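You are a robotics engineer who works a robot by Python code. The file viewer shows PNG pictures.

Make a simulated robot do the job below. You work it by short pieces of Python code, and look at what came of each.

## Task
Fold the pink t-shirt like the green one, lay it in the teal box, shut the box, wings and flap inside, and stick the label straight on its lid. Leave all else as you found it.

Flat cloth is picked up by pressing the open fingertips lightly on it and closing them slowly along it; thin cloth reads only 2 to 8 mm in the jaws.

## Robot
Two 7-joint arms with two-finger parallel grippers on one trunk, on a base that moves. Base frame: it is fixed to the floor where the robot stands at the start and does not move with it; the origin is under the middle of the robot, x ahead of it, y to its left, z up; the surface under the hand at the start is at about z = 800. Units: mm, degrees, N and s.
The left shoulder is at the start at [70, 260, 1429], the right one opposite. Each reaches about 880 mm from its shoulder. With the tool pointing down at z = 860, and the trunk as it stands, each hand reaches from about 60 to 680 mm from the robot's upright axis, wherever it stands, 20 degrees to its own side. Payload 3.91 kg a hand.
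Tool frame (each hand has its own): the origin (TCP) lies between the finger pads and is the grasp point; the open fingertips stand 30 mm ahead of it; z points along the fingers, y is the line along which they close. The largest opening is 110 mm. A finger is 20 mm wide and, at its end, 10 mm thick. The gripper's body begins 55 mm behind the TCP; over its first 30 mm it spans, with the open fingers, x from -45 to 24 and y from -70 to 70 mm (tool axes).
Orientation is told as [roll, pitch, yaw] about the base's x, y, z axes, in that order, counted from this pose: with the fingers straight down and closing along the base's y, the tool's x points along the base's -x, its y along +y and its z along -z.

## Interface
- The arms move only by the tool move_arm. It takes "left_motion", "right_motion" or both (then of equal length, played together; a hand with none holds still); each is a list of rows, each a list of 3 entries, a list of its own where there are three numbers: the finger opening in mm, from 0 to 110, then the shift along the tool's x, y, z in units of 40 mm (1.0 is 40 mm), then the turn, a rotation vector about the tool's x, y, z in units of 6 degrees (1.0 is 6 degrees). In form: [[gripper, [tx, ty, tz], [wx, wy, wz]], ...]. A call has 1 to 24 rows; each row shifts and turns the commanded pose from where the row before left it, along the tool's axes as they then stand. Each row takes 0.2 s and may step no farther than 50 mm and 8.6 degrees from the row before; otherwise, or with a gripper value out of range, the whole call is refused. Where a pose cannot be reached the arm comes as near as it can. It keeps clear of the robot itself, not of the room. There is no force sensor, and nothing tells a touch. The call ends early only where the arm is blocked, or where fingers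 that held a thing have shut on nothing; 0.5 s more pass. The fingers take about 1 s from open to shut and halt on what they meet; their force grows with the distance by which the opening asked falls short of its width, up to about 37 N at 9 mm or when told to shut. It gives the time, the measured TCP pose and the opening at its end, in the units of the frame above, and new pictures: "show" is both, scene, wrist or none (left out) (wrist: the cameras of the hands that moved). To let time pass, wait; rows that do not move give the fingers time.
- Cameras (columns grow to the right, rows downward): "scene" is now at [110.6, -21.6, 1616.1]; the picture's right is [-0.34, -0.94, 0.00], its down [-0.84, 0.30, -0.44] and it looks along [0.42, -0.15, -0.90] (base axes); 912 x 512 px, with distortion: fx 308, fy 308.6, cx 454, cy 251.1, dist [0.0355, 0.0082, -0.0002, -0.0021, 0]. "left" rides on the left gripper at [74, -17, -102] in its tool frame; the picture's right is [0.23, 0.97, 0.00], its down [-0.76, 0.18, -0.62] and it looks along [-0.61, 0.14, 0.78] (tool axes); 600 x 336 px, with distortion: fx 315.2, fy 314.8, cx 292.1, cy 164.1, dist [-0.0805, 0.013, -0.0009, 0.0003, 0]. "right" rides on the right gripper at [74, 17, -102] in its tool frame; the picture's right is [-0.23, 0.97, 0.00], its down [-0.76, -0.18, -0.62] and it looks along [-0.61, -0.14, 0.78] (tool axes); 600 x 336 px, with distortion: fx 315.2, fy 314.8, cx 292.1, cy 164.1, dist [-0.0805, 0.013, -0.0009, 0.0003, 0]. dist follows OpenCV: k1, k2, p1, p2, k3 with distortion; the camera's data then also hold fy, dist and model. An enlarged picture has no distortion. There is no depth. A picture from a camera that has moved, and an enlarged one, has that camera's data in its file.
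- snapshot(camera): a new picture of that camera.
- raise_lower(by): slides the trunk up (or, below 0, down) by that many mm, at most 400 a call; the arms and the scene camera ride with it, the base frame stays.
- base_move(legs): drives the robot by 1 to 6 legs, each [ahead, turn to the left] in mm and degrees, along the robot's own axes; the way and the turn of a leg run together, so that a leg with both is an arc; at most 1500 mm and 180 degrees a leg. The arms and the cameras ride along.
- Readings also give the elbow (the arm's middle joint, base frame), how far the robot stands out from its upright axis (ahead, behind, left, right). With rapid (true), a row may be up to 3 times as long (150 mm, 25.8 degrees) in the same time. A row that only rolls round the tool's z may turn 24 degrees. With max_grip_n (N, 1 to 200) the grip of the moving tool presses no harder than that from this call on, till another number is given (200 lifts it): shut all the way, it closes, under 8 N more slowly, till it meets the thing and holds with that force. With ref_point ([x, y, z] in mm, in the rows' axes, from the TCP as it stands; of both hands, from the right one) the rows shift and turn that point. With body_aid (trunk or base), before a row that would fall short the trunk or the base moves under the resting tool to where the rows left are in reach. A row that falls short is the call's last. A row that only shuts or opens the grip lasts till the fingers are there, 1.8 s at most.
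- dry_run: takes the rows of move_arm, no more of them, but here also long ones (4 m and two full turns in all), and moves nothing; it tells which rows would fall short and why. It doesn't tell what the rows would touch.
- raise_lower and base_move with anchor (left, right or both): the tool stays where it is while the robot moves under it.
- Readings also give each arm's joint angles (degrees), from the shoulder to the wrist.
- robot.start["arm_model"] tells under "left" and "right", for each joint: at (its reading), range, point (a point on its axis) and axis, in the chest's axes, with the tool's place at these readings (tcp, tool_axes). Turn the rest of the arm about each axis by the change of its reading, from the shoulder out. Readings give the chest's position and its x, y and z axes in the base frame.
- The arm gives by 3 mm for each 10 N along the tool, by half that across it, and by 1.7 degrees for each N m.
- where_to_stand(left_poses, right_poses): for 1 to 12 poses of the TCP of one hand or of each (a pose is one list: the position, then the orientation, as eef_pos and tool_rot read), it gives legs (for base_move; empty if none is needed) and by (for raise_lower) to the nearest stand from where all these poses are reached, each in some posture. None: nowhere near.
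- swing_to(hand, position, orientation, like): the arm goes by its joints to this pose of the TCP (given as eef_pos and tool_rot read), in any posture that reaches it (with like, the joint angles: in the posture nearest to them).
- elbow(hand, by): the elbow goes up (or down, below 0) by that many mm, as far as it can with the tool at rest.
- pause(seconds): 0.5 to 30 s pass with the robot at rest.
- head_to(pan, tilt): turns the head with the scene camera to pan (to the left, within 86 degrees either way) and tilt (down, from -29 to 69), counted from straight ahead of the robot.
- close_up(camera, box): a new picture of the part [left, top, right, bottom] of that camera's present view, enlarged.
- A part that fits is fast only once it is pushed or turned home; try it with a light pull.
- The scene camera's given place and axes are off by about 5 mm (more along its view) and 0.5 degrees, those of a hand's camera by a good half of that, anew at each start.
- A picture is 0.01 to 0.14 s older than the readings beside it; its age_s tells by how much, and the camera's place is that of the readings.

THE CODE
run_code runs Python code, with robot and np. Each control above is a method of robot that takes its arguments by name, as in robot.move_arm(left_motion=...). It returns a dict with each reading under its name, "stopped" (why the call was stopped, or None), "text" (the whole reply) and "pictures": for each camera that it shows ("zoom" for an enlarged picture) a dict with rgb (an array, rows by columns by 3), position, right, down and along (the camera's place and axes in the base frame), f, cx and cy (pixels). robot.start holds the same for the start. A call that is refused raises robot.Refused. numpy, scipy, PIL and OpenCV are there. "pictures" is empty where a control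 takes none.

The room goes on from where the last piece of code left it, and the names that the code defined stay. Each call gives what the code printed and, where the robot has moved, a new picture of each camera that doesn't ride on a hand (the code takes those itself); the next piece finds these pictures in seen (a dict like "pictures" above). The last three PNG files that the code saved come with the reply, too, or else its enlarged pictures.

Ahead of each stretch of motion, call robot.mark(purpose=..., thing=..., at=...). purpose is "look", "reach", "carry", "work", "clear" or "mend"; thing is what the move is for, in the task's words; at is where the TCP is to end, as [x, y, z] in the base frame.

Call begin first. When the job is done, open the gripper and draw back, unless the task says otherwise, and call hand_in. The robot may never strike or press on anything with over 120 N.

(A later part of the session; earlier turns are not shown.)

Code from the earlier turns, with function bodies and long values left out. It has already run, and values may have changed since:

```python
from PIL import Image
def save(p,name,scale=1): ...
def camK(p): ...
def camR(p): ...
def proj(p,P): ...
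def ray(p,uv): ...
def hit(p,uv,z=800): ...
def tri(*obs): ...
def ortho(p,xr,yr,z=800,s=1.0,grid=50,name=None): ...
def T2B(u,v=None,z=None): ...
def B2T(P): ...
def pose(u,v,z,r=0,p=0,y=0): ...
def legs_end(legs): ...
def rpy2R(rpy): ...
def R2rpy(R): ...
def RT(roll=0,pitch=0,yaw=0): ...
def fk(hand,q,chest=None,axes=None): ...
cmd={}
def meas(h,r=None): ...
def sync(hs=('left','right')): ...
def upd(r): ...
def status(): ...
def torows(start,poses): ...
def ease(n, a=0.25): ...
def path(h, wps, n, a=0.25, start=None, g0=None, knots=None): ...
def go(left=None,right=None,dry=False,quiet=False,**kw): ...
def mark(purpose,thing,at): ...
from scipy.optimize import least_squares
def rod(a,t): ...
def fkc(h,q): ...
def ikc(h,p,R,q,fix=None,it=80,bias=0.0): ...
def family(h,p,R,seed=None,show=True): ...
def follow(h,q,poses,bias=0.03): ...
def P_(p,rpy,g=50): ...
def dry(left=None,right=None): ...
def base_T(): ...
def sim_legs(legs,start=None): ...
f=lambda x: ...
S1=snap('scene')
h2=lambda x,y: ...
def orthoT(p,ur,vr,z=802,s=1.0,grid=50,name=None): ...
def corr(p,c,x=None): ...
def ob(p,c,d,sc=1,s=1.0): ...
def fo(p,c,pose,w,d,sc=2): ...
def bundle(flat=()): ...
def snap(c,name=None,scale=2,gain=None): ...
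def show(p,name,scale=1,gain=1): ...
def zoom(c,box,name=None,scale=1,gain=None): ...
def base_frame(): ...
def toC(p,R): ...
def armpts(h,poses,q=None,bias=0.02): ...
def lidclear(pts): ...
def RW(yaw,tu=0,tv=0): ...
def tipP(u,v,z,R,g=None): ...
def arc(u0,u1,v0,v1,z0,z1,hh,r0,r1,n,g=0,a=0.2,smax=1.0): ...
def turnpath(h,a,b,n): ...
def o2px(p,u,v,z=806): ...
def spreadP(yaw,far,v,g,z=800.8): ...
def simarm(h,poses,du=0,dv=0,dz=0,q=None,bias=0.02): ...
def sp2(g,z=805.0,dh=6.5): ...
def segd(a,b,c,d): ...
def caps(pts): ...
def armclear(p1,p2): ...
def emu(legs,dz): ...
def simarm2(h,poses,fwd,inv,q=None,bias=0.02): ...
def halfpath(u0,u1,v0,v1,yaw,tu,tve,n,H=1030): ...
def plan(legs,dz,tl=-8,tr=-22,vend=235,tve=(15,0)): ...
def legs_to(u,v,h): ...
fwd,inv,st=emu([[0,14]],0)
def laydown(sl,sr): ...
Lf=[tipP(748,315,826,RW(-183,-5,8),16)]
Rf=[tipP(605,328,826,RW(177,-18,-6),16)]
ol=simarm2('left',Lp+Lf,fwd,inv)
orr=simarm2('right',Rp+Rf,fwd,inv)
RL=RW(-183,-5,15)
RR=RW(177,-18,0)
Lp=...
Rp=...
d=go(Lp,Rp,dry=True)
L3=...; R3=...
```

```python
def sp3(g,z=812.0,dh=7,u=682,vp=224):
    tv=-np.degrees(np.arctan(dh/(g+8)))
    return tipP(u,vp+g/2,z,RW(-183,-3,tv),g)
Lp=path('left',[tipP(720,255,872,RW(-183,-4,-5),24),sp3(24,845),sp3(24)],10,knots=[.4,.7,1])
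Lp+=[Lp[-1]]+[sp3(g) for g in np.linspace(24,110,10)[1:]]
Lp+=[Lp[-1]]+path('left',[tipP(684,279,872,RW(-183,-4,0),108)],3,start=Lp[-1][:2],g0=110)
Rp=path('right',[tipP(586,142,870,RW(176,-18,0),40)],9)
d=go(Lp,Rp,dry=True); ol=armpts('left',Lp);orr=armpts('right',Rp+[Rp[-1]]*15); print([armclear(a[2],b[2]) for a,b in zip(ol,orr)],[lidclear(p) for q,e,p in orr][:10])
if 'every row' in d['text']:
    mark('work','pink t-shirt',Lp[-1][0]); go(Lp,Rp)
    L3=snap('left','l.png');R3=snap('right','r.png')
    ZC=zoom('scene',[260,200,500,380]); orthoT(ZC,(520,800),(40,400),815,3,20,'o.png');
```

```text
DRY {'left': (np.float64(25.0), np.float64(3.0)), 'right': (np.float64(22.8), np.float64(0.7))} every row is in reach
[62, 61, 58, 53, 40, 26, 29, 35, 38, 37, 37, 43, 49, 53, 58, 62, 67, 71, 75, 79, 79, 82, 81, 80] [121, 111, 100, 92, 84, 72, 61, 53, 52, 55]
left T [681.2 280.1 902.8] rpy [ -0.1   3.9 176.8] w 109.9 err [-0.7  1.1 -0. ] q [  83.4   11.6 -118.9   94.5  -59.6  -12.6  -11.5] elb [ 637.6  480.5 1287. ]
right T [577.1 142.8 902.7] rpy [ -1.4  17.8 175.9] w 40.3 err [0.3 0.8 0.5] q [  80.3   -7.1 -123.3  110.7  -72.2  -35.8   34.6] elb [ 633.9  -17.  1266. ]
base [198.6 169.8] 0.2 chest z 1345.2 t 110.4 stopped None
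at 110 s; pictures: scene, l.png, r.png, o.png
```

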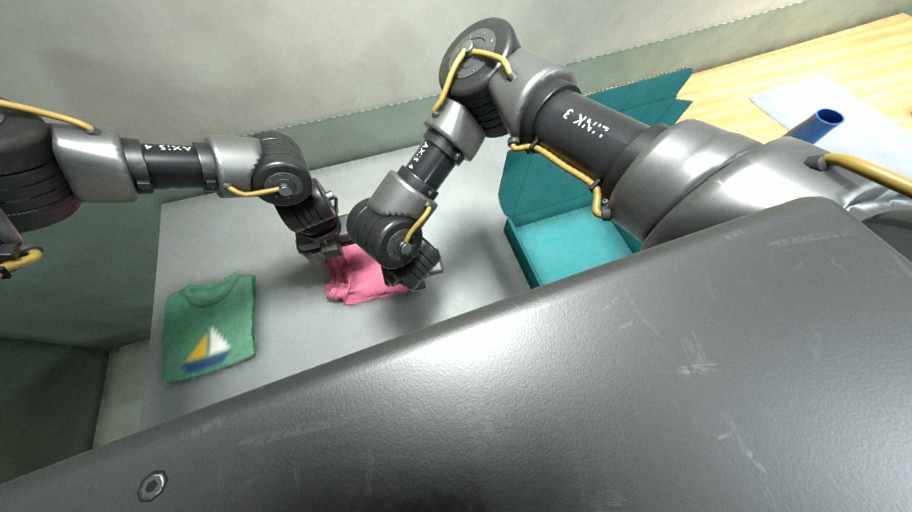

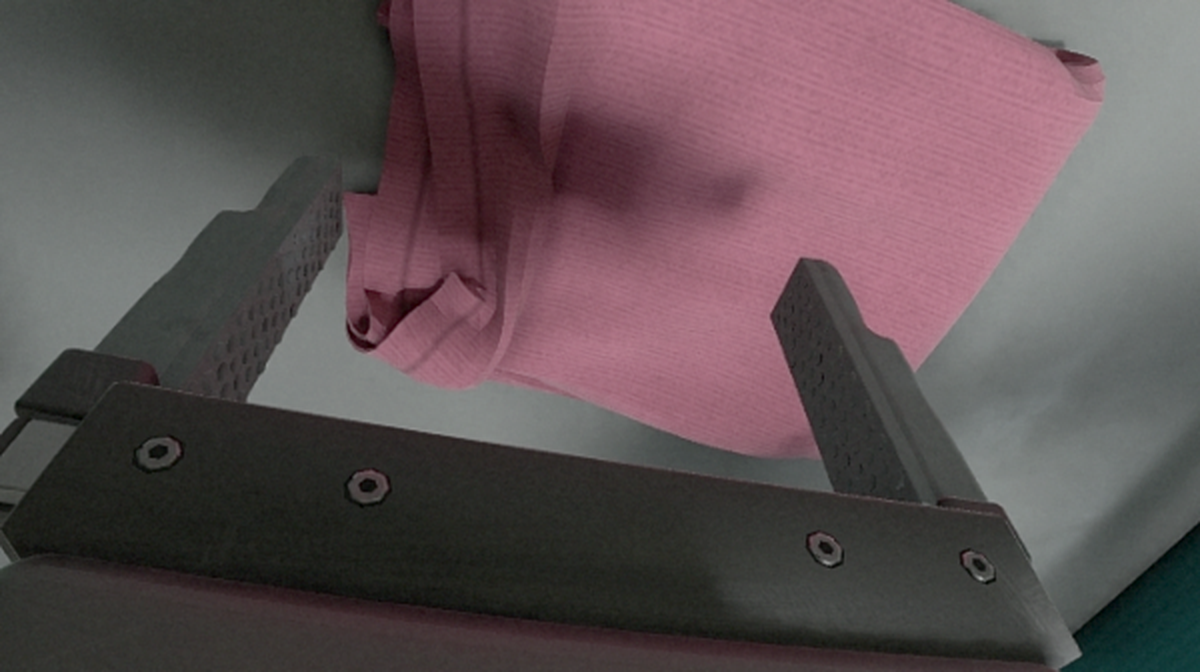

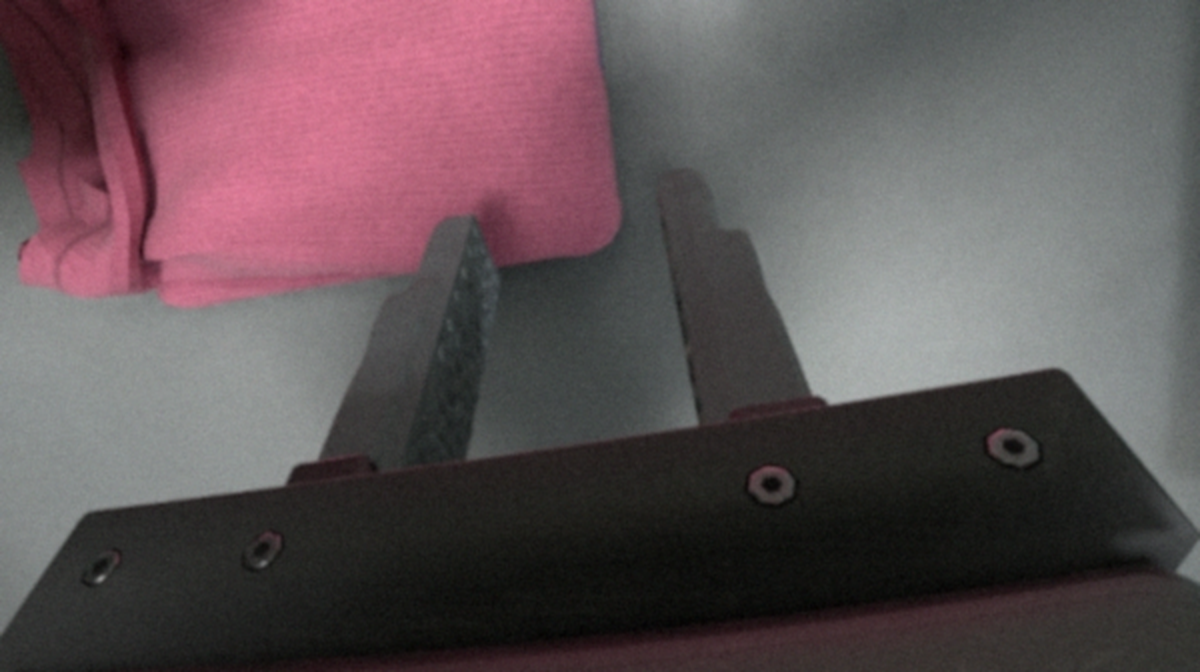

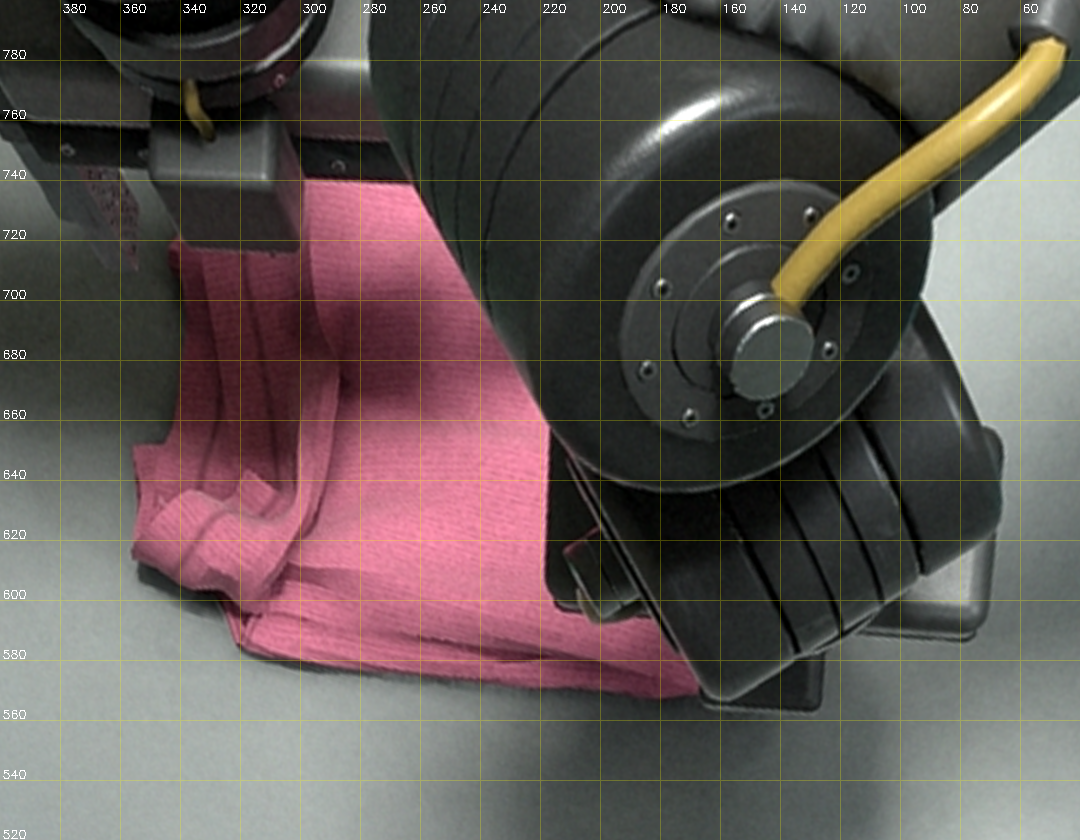

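```python
Z5=zoom('left',[150,0,350,210],'zl.png',2,2); Z6=zoom('scene',[305,245,385,315],'z.png'); Z7=zoom('right',[0,0,180,170],'zr.png',2,1.3)
for a,b in [((642,317),(451,271)),((652,355),(344,192)),((673,288),(554,185)),((612,355),(352,340))]:
    X,e=tri((ZC,o2px(ZC,*a,815)),(L3,h2(*b))); print(B2T(X),e)
```

```text
[639.6 316.3 820. ] [0.5, 0.5]
[656.5 357.6 805.6] [0.1, 0.1]
[673.9 287.  813.7] [1.2, 1.2]
[607.4 351.2 825.3] [0.7, 0.7]
at 110 s; pictures: zl.png, z.png, zr.png
```

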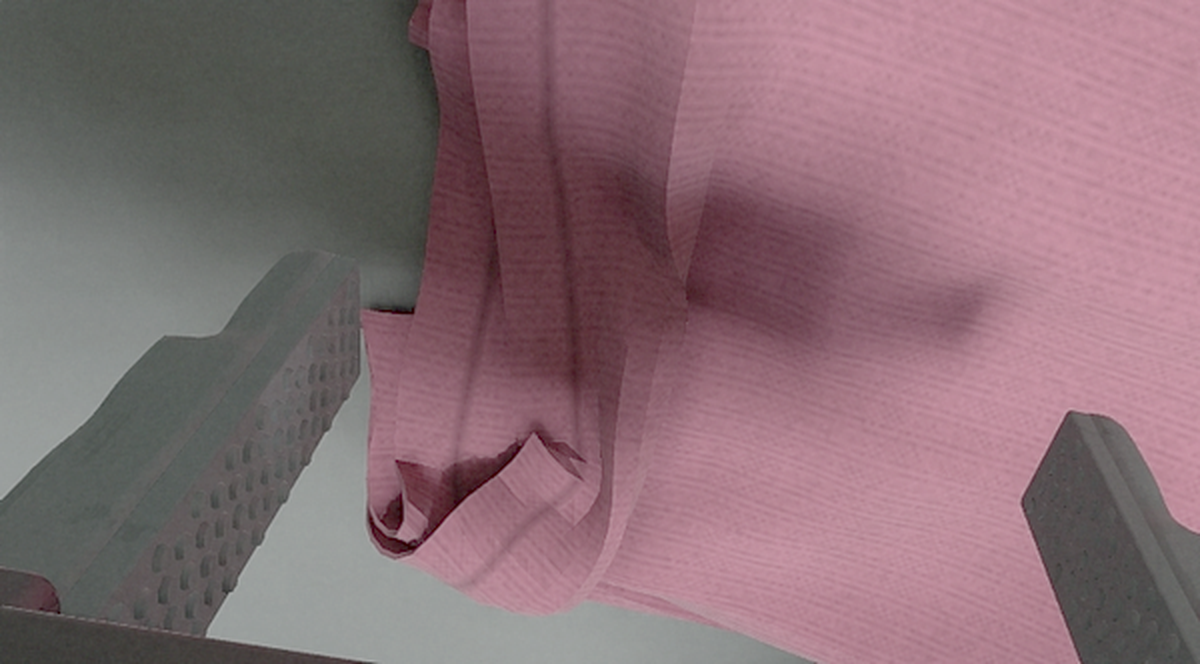

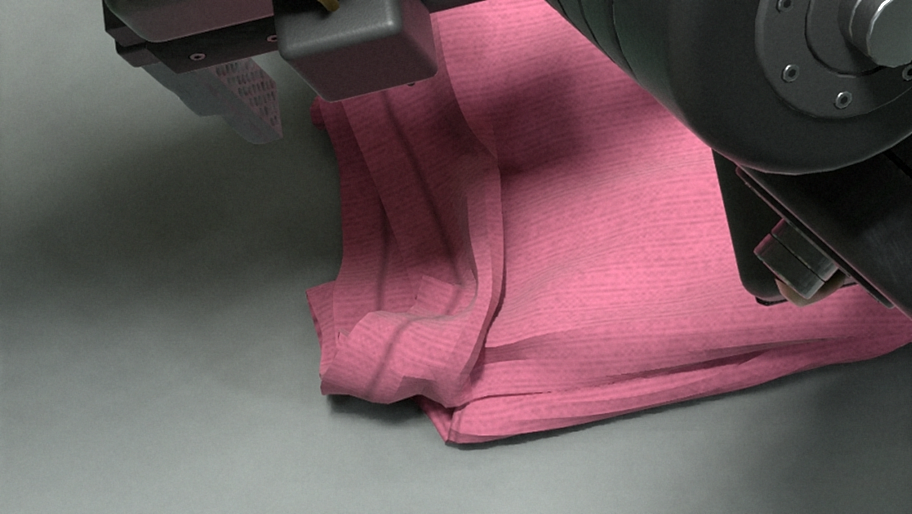

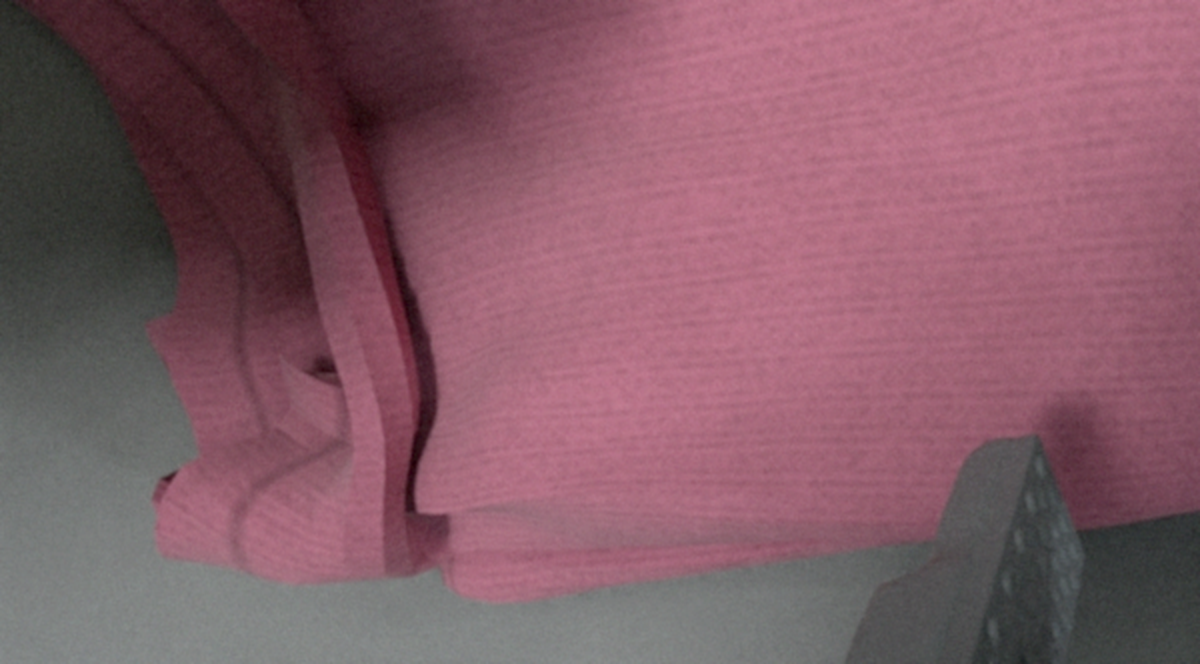

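```python
def foldP(u,vin,g,yaw,tu,dh=9,z=800.5):
    tv=-np.degrees(np.arctan(dh/(max(g,18)+10)))*(1 if g>=18 else g/18*.6+.4)
    return tipP(u,vin-g/2,z,RW(yaw,tu,tv),g)
Lp=path('left',[tipP(715,190,868,RW(-183,-4,-4),70),foldP(726,156,50,-184,-5,z=845)],10)
Rp=path('right',[foldP(598,168,50,176,-18,z=845)],10)
La=[foldP(726,156,50,-184,-5)]+[foldP(726,156,g,-184,-5) for g in(40,30,20,10)]; Ra=[foldP(598,168,50,176,-18)]+[foldP(598,168,g,176,-18) for g in(40,30,20,10)]
dry(Lp+La,Rp+Ra); ol=armpts('left',Lp+La);orr=armpts('right',Rp+Ra); print([armclear(a[2],b[2]) for a,b in zip(ol,orr)],[lidclear(p) for q,e,p in orr])
d=go(Lp,Rp,dry=True)
if 'every row' in d['text']:
    mark('reach','pink t-shirt',Lp[-1][0]); go(Lp,Rp)
    L4=snap('left','l.png');R4=snap('right','r.png')
    Image.fromarray(np.hstack([orthoT(L4,(540,800),(60,300),812,2.5,20),orthoT(R4,(540,800),(60,300),812,2.5,20)])).save('o.png')
```

```text
left hand would fall short: row 14 (row 14: the arm would meet the robot's body; short by 3.0 mm and 4.0 degrees; another posture of the arm reaches the last pose; with body_aid the robot looks for a place from which the rows are in reach)
[75, 70, 63, 58, 53, 48, 42, 34, 25, 19, 21, 29, 40, 43, 42] [66, 59, 50, 40, 30, 19, 9, -2, -10, -15, -17, -18, -17, -10, -10]
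DRY {'left': (np.float64(20.1), np.float64(1.4)), 'right': (np.float64(3.0), np.float64(1.0))} every row is in reach
left T [723.4 126.8 879.8] rpy [ -8.7   4.2 176.1] w 49.2 err [-0.   0.2 -0.3] q [  77.4  -21.7 -124.8   48.1  -66.4    3.5  -18.7] elb [ 597.9  267.5 1254. ]
right T [589.2 138.9 881.4] rpy [ -9.8  17.5 175.7] w 49.2 err [0.3 0.3 0.2] q [  77.1    1.9 -123.7  110.4  -57.6  -43.2   17.4] elb [ 635.5  -75.9 1244. ]
base [198.6 169.8] 0.2 chest z 1345.6 t 113.1 stopped None
at 113 s; pictures: scene, l.png, r.png, o.png
```

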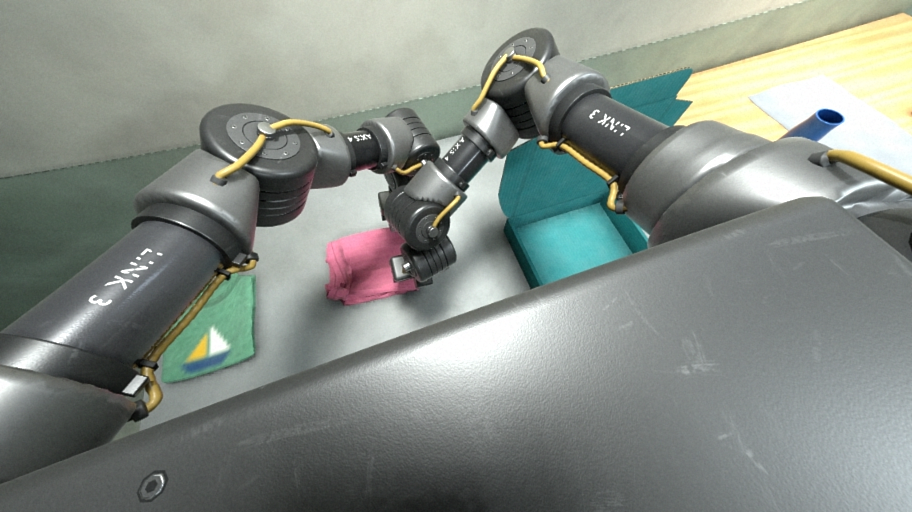

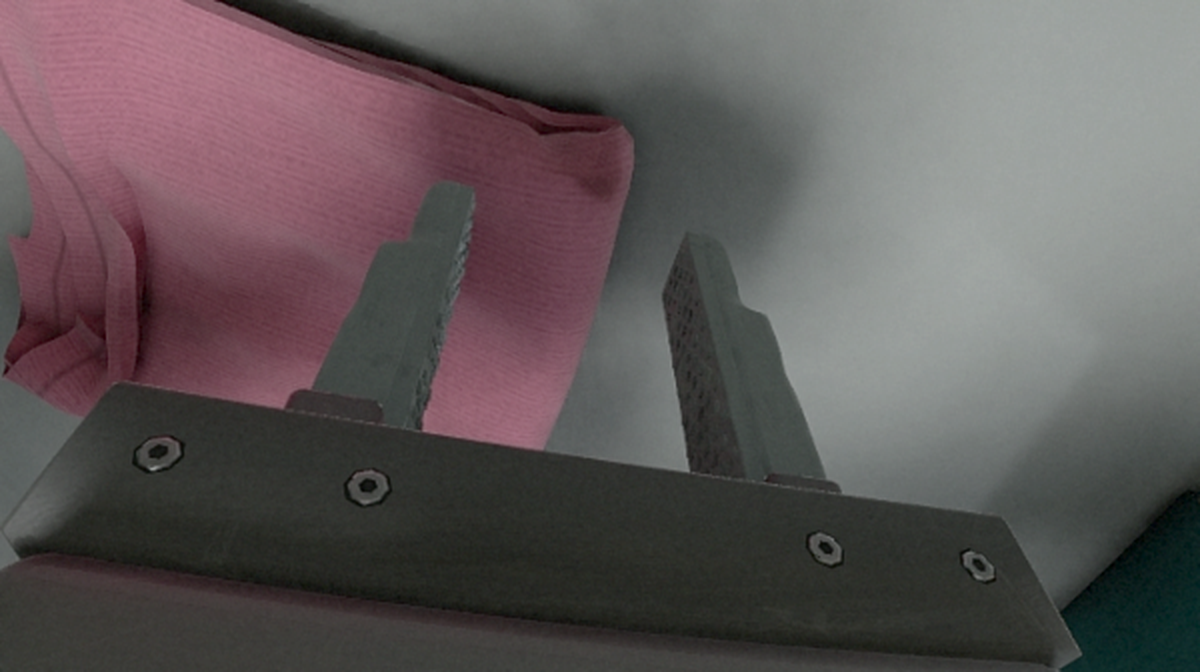

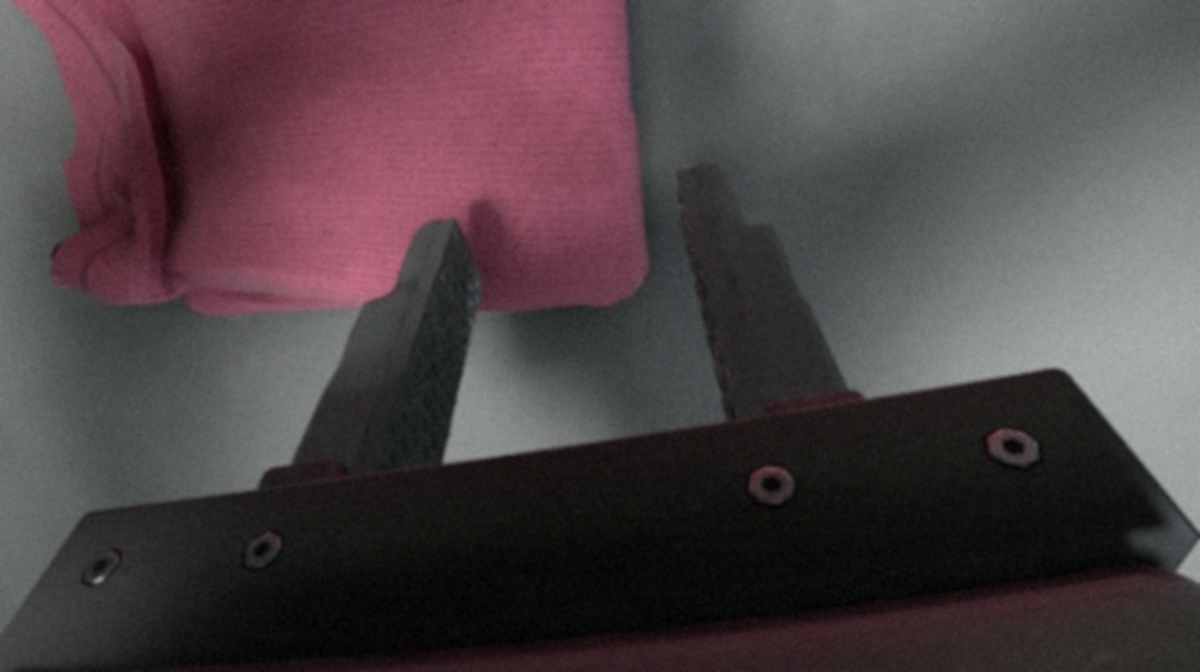

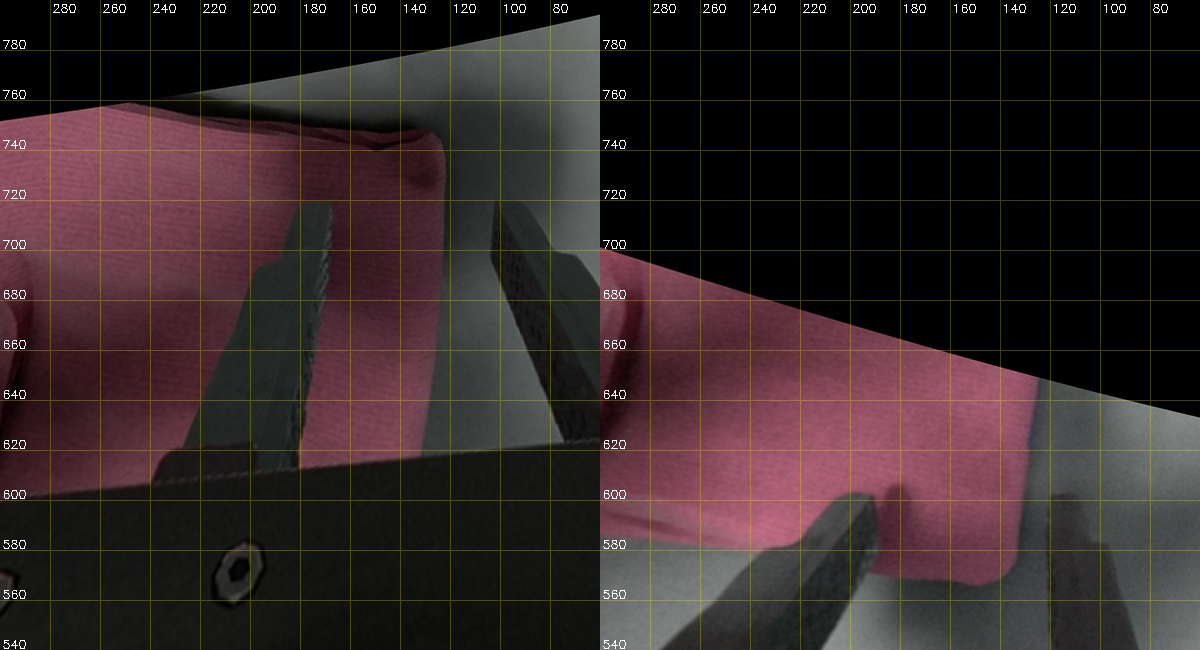

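```python
for legs in ([[-50,-12]],[[-60,-14]]):
    fwd,inv,st=emu(legs,0)
    ol=simarm2('left',[cmd['left']]+La,fwd,inv);orr=simarm2('right',[cmd['right']]+Ra,fwd,inv)
    print([lidclear(p) for q,e,p in orr],[armclear(a[2],b[2]) for a,b in zip(ol,orr)],[round(e) for q,e,p in ol],ol[1][0])
    d=dry([inv(P) for P in [Lp[-1]]+La],[inv(P) for P in [Rp[-1]]+Ra])
if 'every row' in d['text']:
    mark('reach','pink t-shirt',cmd['right'][0])
    r=upd(robot.base_move(legs=legs,anchor='both')); status(); sync()
    L5=snap('left');R5=snap('right')
    Image.fromarray(np.hstack([orthoT(L5,(540,800),(60,300),812,2.5,20),orthoT(R5,(540,800),(60,300),812,2.5,20)])).save('o.png')
```

```text
[69, 73, 75, 79, 81, 81] [39, 35, 34, 32, 19, 39] [0, 0, 0, 0, 0, 0] [  72.7  -10.  -123.5   42.4  -63.2    1.7  -22.4]
every row is in reach
[87, 92, 94, 94, 95, 95] [42, 38, 38, 36, 22, 42] [0, 0, 0, 0, 0, 0] [  72.9   -7.9 -123.3   42.7  -62.9    2.   -22.3]
every row is in reach
left T [721.4 124.7 879.7] rpy [ -8.9   4.5 175.6] w 49.2 err [-2.  -1.8 -0.4] q [  79.4   -4.5 -121.8   54.9  -65.7    1.3  -16.1] elb [ 609.9  268.9 1259. ]
right T [588.4 137.8 881.2] rpy [ -9.7  17.2 175.4] w 49.2 err [-0.5 -0.7 -0. ] q [  78.3   -7.7 -121.1   89.3  -48.7  -27.7   -7.4] elb [ 512.2 -106.9 1253. ]
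base [136.4 177.4] -13.7 chest z 1344.6 t 116.0 stopped None
at 116 s; pictures: scene, o.png
```

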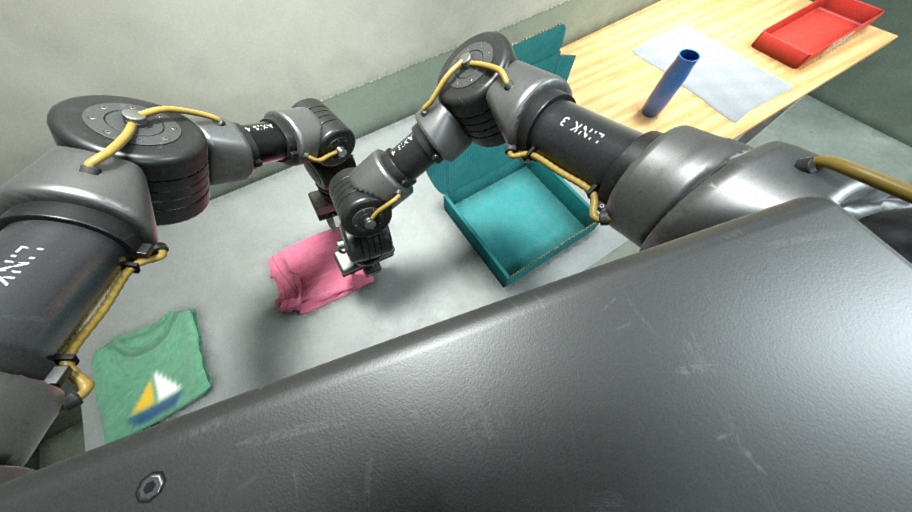

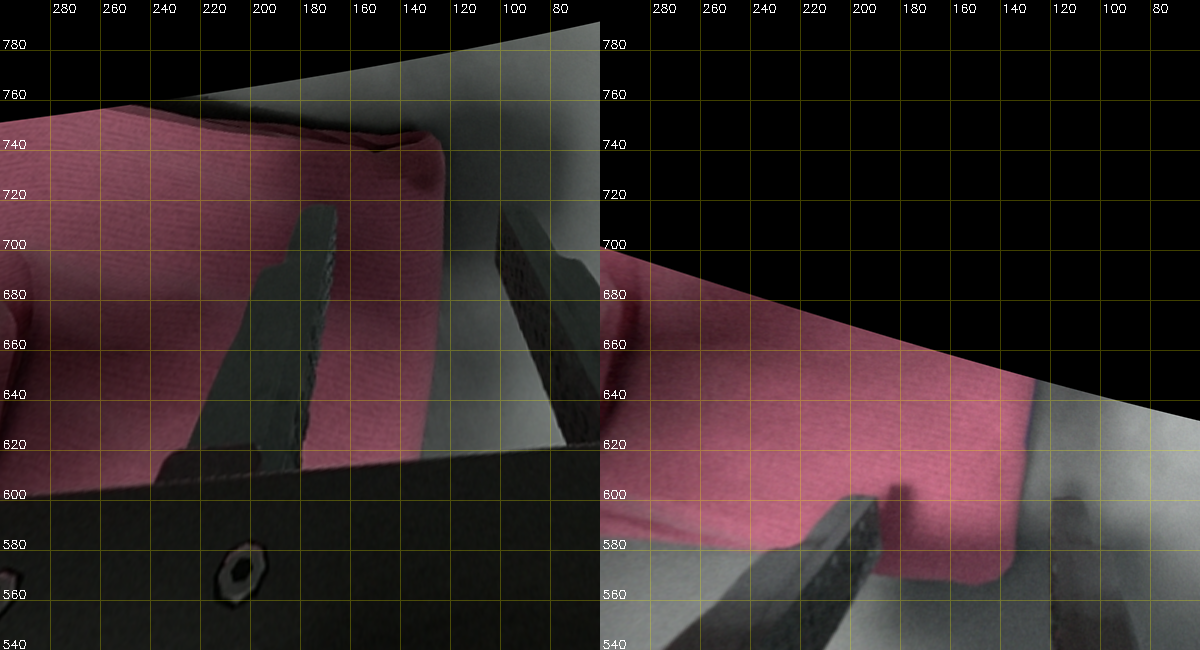

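```python
def foldP(u,vin,g,yaw,tu,zi=809.3,tv=-9):
    return tipP(u,vin-g/2,zi-(g+12)*np.sin(np.radians(-tv))+1.0,RW(yaw,tu,tv),g)
Lp=path('left',[foldP(722,152,46,-184,-5,825),foldP(722,152,46,-184,-5)],7,knots=[.55,1]); Rp=path('right',[foldP(595,163,46,176,-18,825),foldP(595,163,46,176,-18)],7,knots=[.55,1])
gs=np.linspace(46,0,11)[1:]
Lp+=[Lp[-1]]+[foldP(722,152,max(g,10),-184,-5)[:2]+(g,) for g in gs]; Rp+=[Rp[-1]]+[foldP(595,163,max(g,10),176,-18)[:2]+(g,) for g in gs]
d=go(Lp,Rp,dry=True)
if 'every row' in d['text']:
    mark('reach','pink t-shirt',Lp[-1][0]); go(Lp+[Lp[-1]],Rp+[Rp[-1]])
    L3=snap('left','l.png');R3=snap('right','r.png')
```

```text
DRY {'left': (np.float64(9.3), np.float64(0.2)), 'right': (np.float64(9.5), np.float64(0.3))} every row is in reach
left T [719.2 142.1 839.8] rpy [ -9.4   4.5 176.1] w 7.0 err [-0.2 -0.2  0.9] q [  75.    -4.3 -123.8   51.   -62.6    0.1  -18.1] elb [ 602.9  272.5 1231. ]
right T [585.3 153.1 840.2] rpy [-10.3  17.7 175.6] w 6.7 err [-0.6 -0.2  0.3] q [  72.1   -9.3 -122.3   82.3  -44.8  -29.5  -13.4] elb [ 501.2  -92.8 1215. ]
base [136.4 177.4] -13.7 chest z 1344.6 t 125.2 stopped None
at 125 s; pictures: scene, l.png, r.png
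```

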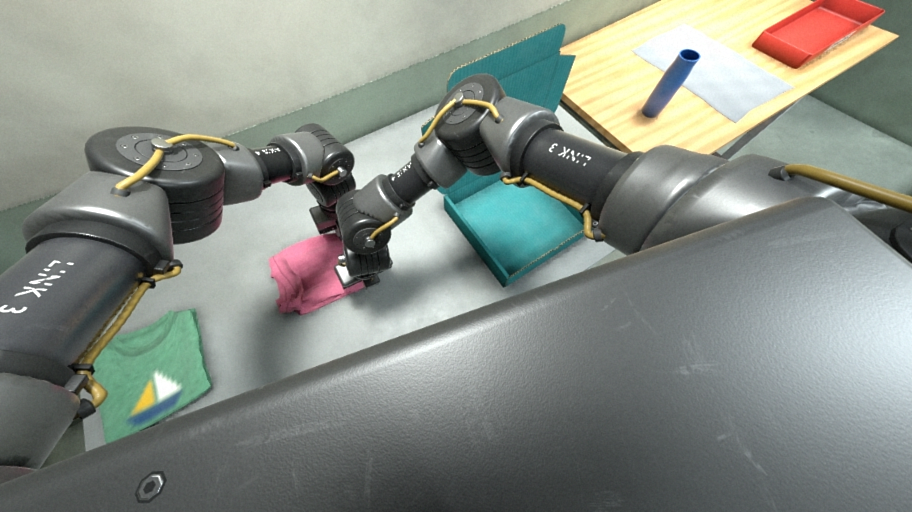

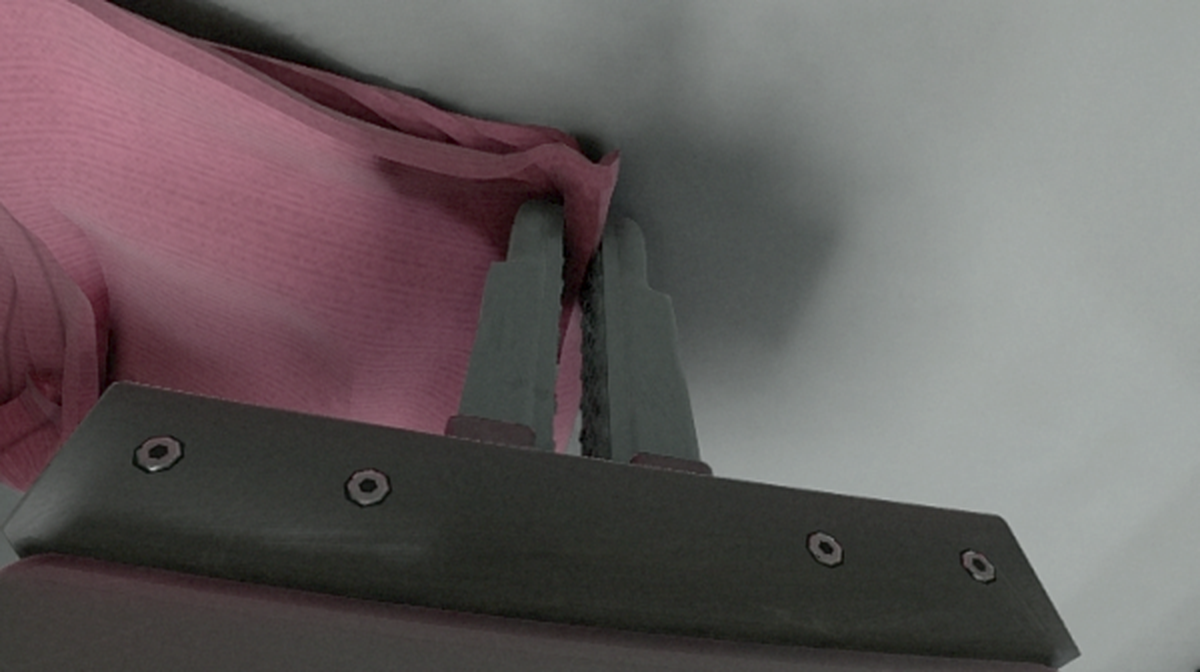

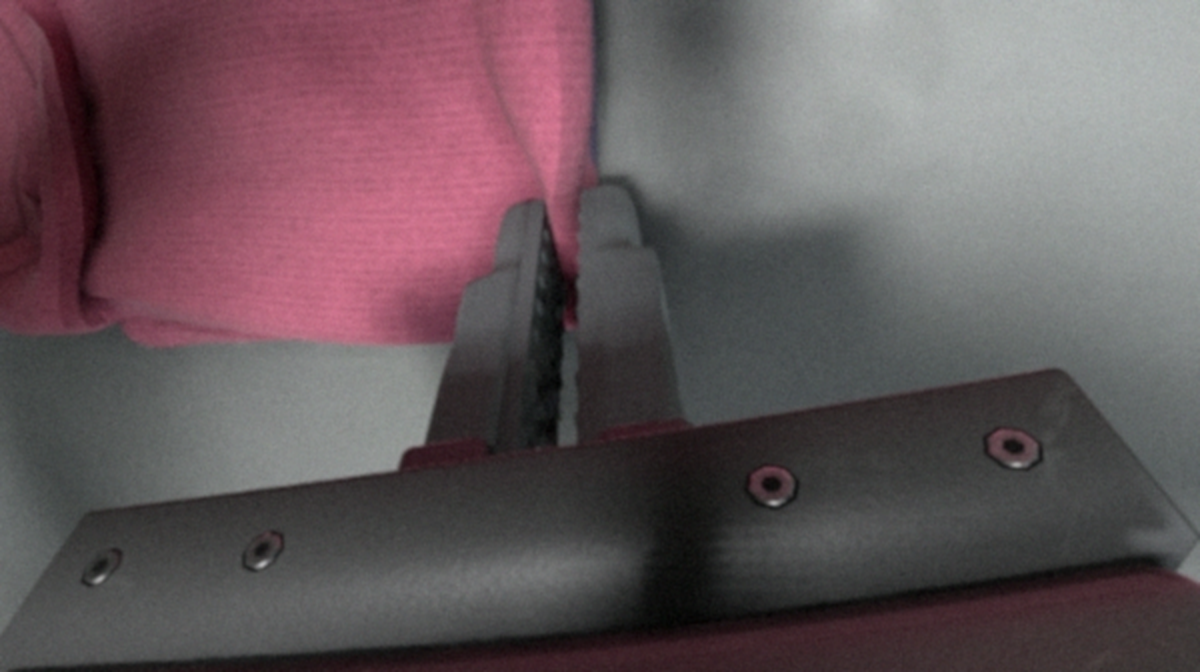

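```python
RL=RW(-184,-10,0);RR=RW(176,-22,0)
Lp=path('left',[tipP(718,172,880,RW(-184,-6,-5),0),tipP(690,180,975,RW(-184,-8,0),0),tipP(612,135,1025,RL,0)],20)
Rp=path('right',[tipP(591,183,880,RW(176,-19,-5),0),tipP(563,191,975,RW(176,-20,0),0),tipP(485,146,1025,RR,0)],20)
d=go(Lp,Rp,dry=True); ol=armpts('left',Lp);orr=armpts('right',Rp); print([armclear(a[2],b[2]) for a,b in zip(ol,orr)],min(lidclear(p) for q,e,p in orr))
if 'every row' in d['text']:
    mark('carry','pink t-shirt',Lp[-1][0]); go(Lp,Rp)
    upd(robot.raise_lower(by=82)); sync(); status()
    L3=snap('left','l.png');R3=snap('right','r.png')
```

```text
DRY {'left': (np.float64(18.7), np.float64(0.9)), 'right': (np.float64(18.7), np.float64(0.9))} every row is in reach
[45, 48, 50, 52, 54, 54, 54, 54, 53, 53, 52, 52, 52, 52, 52, 52, 49, 44, 40, 38] 94
left T [ 606.8  134.4 1056.9] rpy [ -0.6  10.1 176.1] w 7.0 err [ 0.  -0.6  0.6] q [ 102.8    6.3 -113.4  112.5  -69.7   -5.3   24.4] elb [ 632.3  334.6 1417. ]
right T [ 473.4  146.  1056.5] rpy [ -1.3  21.9 176. ] w 6.3 err [-0.4  0.  -0.2] q [ 107.5  -23.5 -112.   125.2  -72.3  -18.7   47.6] elb [ 500.9    0.  1435. ]
base [136.4 177.4] -13.7 chest z 1344.8 t 129.7 stopped None
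left T [ 607.7  134.1 1138.2] rpy [ -0.6  10.  176.1] w 7.0 err [0. 0. 0.] q [ 102.7    6.2 -113.5  112.4  -69.6   -5.3   24.3] elb [ 632.5  333.6 1499. ]
right T [ 474.3  146.  1137.5] rpy [ -1.3  21.8 175.9] w 6.3 err [0. 0. 0.] q [ 107.2  -23.5 -112.2  125.   -72.3  -18.9   47.5] elb [ 500.9    0.  1516. ]
base [136.4 177.4] -13.7 chest z 1427.6 t 131.3 stopped None
at 131 s; pictures: scene, l.png, r.png
```

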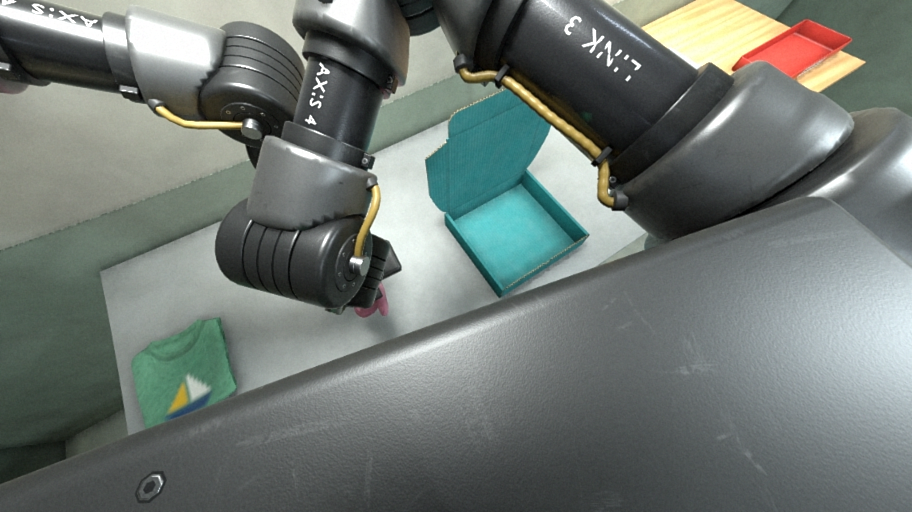

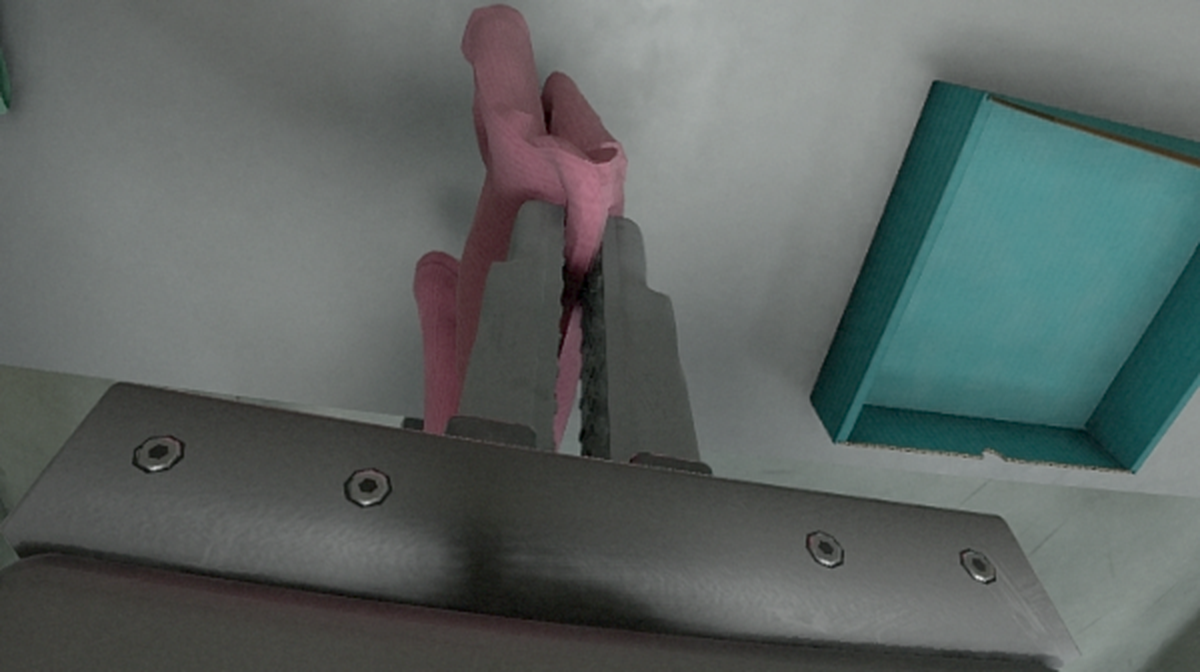

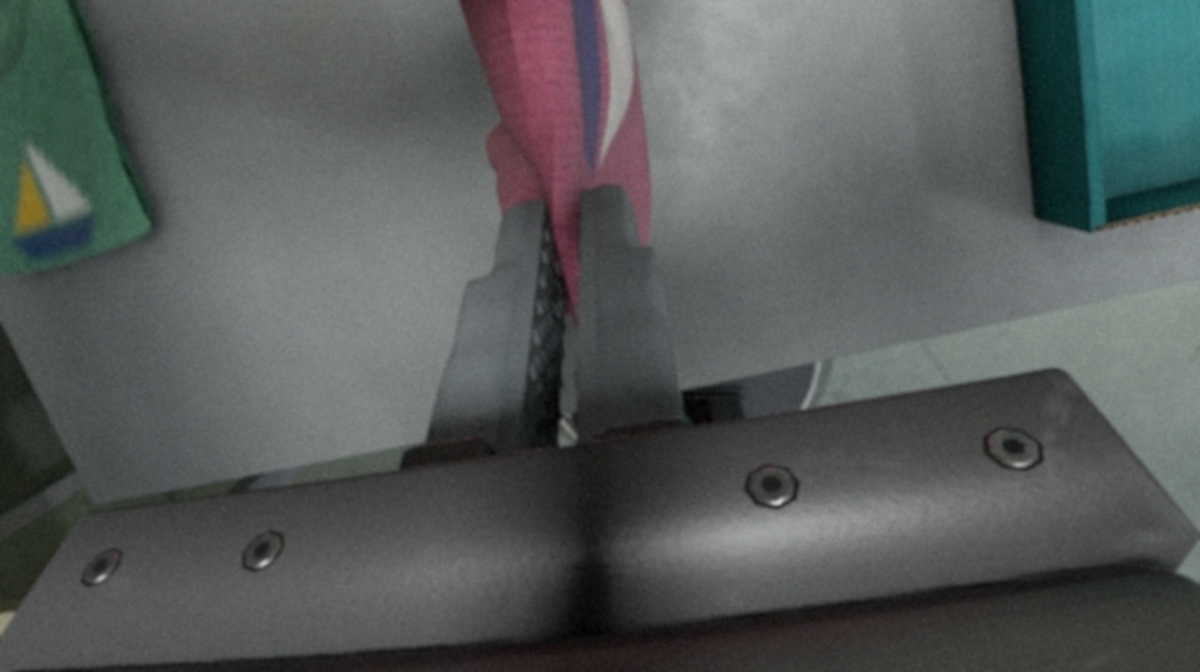

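```python
ZL=zoom('left',[385,25,600,250],'zl.png',2,1.8); ZS=zoom('scene',[410,140,610,310],'z.png'); LH=L3; RH=R3
```

```text
at 131 s; pictures: zl.png, z.png
```

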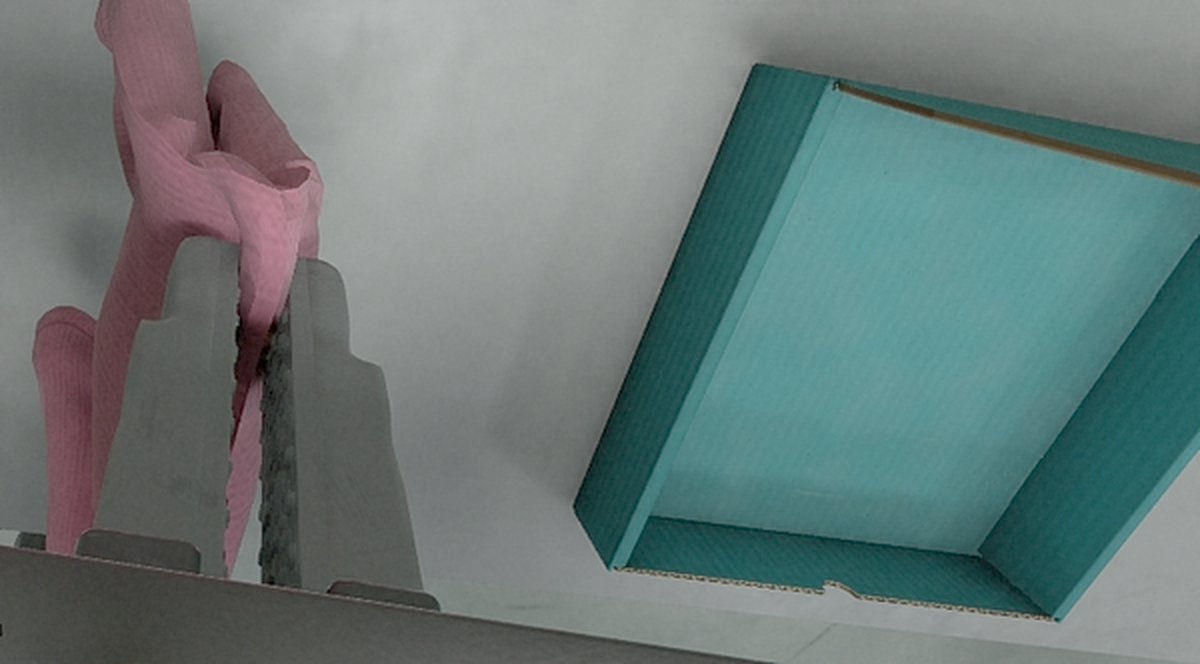

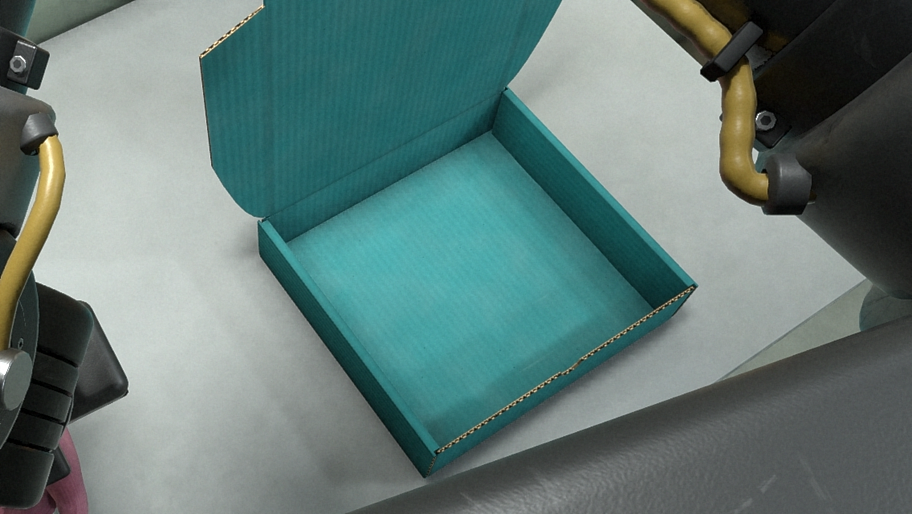

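```python
for n,a,b in [('FL bot',(573,508),(426,477)),('FL top',(611,569),(434,457)),('FR top',(1059,620),(697,286)),('BL bot',(754,64),(260,255)),('BL top',(826,77),(258,222)),('notch',(838,585),(572,369))]:
    X,e=tri((ZL,h2(*a)),(ZS,b)); print(n,B2T(X),e)
for n,b,z in [('BR top out',(508,87),858),('BR top in',(501,91),858),('BR floor',(491,131),803),('BL top in',(268,219),858),('FR top in',(688,288),858),('FL top in',(441,450),858)]: print(n,B2T(hit(ZS,b,z)))
print('FR floor',B2T(hit(ZL,h2(978,556),803)))
print('wood corner',B2T(hit(S1,(697,229),780)))
```

```text
FL bot [ 379.8 -121.   797.9] [0.6, 0.6]
FL top [ 379.9 -119.9  860.5] [2.5, 2.5]
FR top [ 378.5 -423.2  858.2] [2.3, 2.3]
BL bot [ 657.2 -121.4  797.6] [0.2, 0.2]
BL top [ 658.7 -121.6  856.4] [0.2, 0.2]
notch [ 379.5 -275.7  849.6] [2.0, 2.0]
BR top out [ 654.7 -424.7  858. ]
BR top in [ 654.5 -415.4  858. ]
BR floor [ 648.1 -411.1  803. ]
BL top in [ 655.3 -130.7  858. ]
FR top in [ 380.2 -412.5  858. ]
FL top in [ 381. -127.  858.]
FR floor [ 384.2 -412.5  803. ]
wood corner [ 498.9 -733.1  780. ]
at 131 s; pictures: none, as the robot has not moved
```

```python
def layin(sl,sr,n=24,tve=0,uc=516):
    def mk(h,u,yaw,tu,st,tvE):
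        return path(h,[tipP(u,-360,1098,RW(yaw,tu,0),0),tipP(u,-388,1020,RW(yaw,tu,0),0)],10,start=st,g0=0,a=.2), (lambda s2:path(h,[tipP(u,-352,985,RW(yaw,tu,0),0),tipP(u,-280,915,RW(yaw,tu,tvE/2),0),tipP(u,-190,826,RW(yaw,tu,tvE),0)],16,start=s2,g0=0,a=.2))
    L1_,fL=mk('left',uc+66,-180,-10,sl,10); R1_,fR=mk('right',uc-62,180,-20,sr,tve)
    return L1_,R1_,fL(L1_[-1][:2]),fR(R1_[-1][:2])
def legs_fwd(u,v,h):
    h0=base_T()[2]
    mk=lambda x:[[30,float(x[0])],[float(x[1]),0],[30,float(h-h0-x[0])]]
    x=least_squares(lambda x:sim_legs(mk(x))[:2]-[u,v],[-85,350]).x
    return [[round(a,1),round(t,1)] for a,t in mk(x)]
for st,dz in(((110,-265,-8),0),((90,-250,-10),0),((70,-260,-8),0),((70,-245,-12),0),((90,-290,-3),0)):
    legs=legs_fwd(*st); fwd,inv,s=emu(legs,dz)
    a,b,c,d_=layin(fwd(cmd['left']),fwd(cmd['right']))
    ol=simarm2('left',a+c,fwd,inv);orr=simarm2('right',b+d_,fwd,inv)
    print(st,legs,'lid',min(lidclear(p) for q,e,p in ol),min(lidclear(p) for q,e,p in orr),'arms',min(armclear(x[2],y[2]) for x,y in zip(ol,orr)),'err',round(max(e for q,e,p in ol)),round(max(e for q,e,p in orr)))
    dry([inv(P) for P in a[1::2]+c],[inv(P) for P in b[1::2]+d_])
```

```text
(110, -265, -8) [[30, -84.6], [402.3, 0], [30, 90.3]] lid 31 129 arms 1 err 0 0
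right hand would fall short: row 19 (row 19: the arm would meet the robot's body; short by 14.0 mm and 0.0 degrees; another posture of the arm reaches the last pose; with body_aid the robot looks for a place from which the rows are in reach)
(90, -250, -10) [[30, -87.6], [389.8, 0], [30, 91.3]] lid 33 151 arms 15 err 0 0
right hand would fall short: row 21 (row 21: the arm would meet the robot's body; short by 5.0 mm and 0.0 degrees; another posture of the arm reaches the last pose; with body_aid the robot looks for a place from which the rows are in reach)
(70, -260, -8) [[30, -90.0], [403.7, 0], [30, 95.7]] lid 38 163 arms 20 err 0 0
every row is in reach
(70, -245, -12) [[30, -90.4], [388.2, 0], [30, 92.1]] lid 36 175 arms 27 err 0 0
right hand would fall short: row 21 (row 21: the arm would meet the robot's body; short by 5.0 mm and 0.0 degrees; another posture of the arm reaches the last pose; with body_aid the robot looks for a place from which the rows are in reach)
(90, -290, -3) [[30, -86.7], [430.8, 0], [30, 97.4]] lid 38 133 arms 2 err 0 0
right hand would fall short: row 19 (row 19: the arm would meet the robot's body; short by 4.0 mm and 0.0 degrees; another posture of the arm reaches the last pose; with body_aid the robot looks for a place from which the rows are in reach)
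at 131 s; pictures: scene
```

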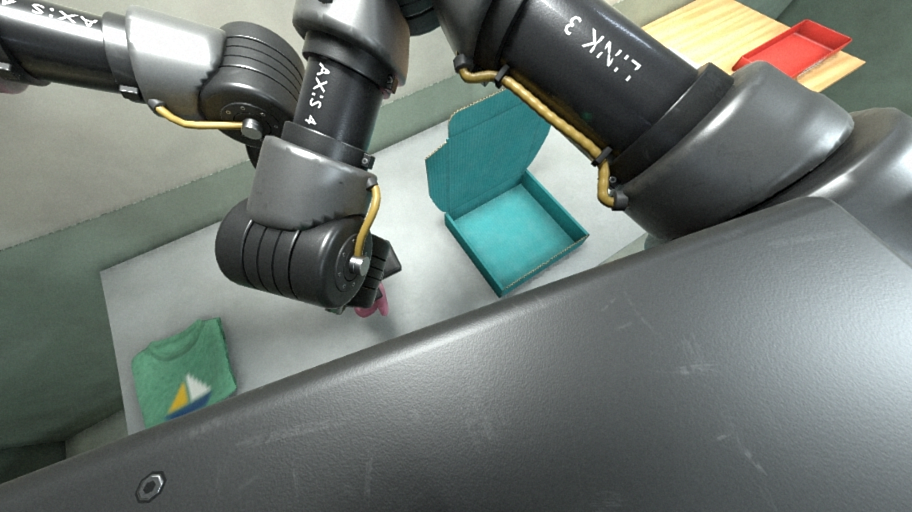

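```python
legs=legs_fwd(70,-262,-8)
mark('carry','pink t-shirt',T2B(540,-290,1138))
r=upd(robot.base_move(legs=legs)); sync(); status()
L3=snap('left','l.png');R3=snap('right','r.png')
```

```text
left T [ 537.2 -246.6 1138.2] rpy [  -0.7    9.9 -178.6] w 6.7 err [0. 0. 0.] q [ 102.7    6.3 -113.5  112.4  -69.6   -5.2   24.1] elb [ 544.5  -44.3 1499. ]
right T [ 403.8 -247.7 1137.7] rpy [  -1.7   22.  -178.8] w 5.2 err [0. 0. 0.] q [  99.5  -21.  -106.5  124.8  -83.4  -20.5   47.1] elb [ 458.4 -406.4 1475. ]
base [  70.7 -248.4] -8.0 chest z 1427.5 t 142.8 stopped None
at 143 s; pictures: scene, l.png, r.png
```

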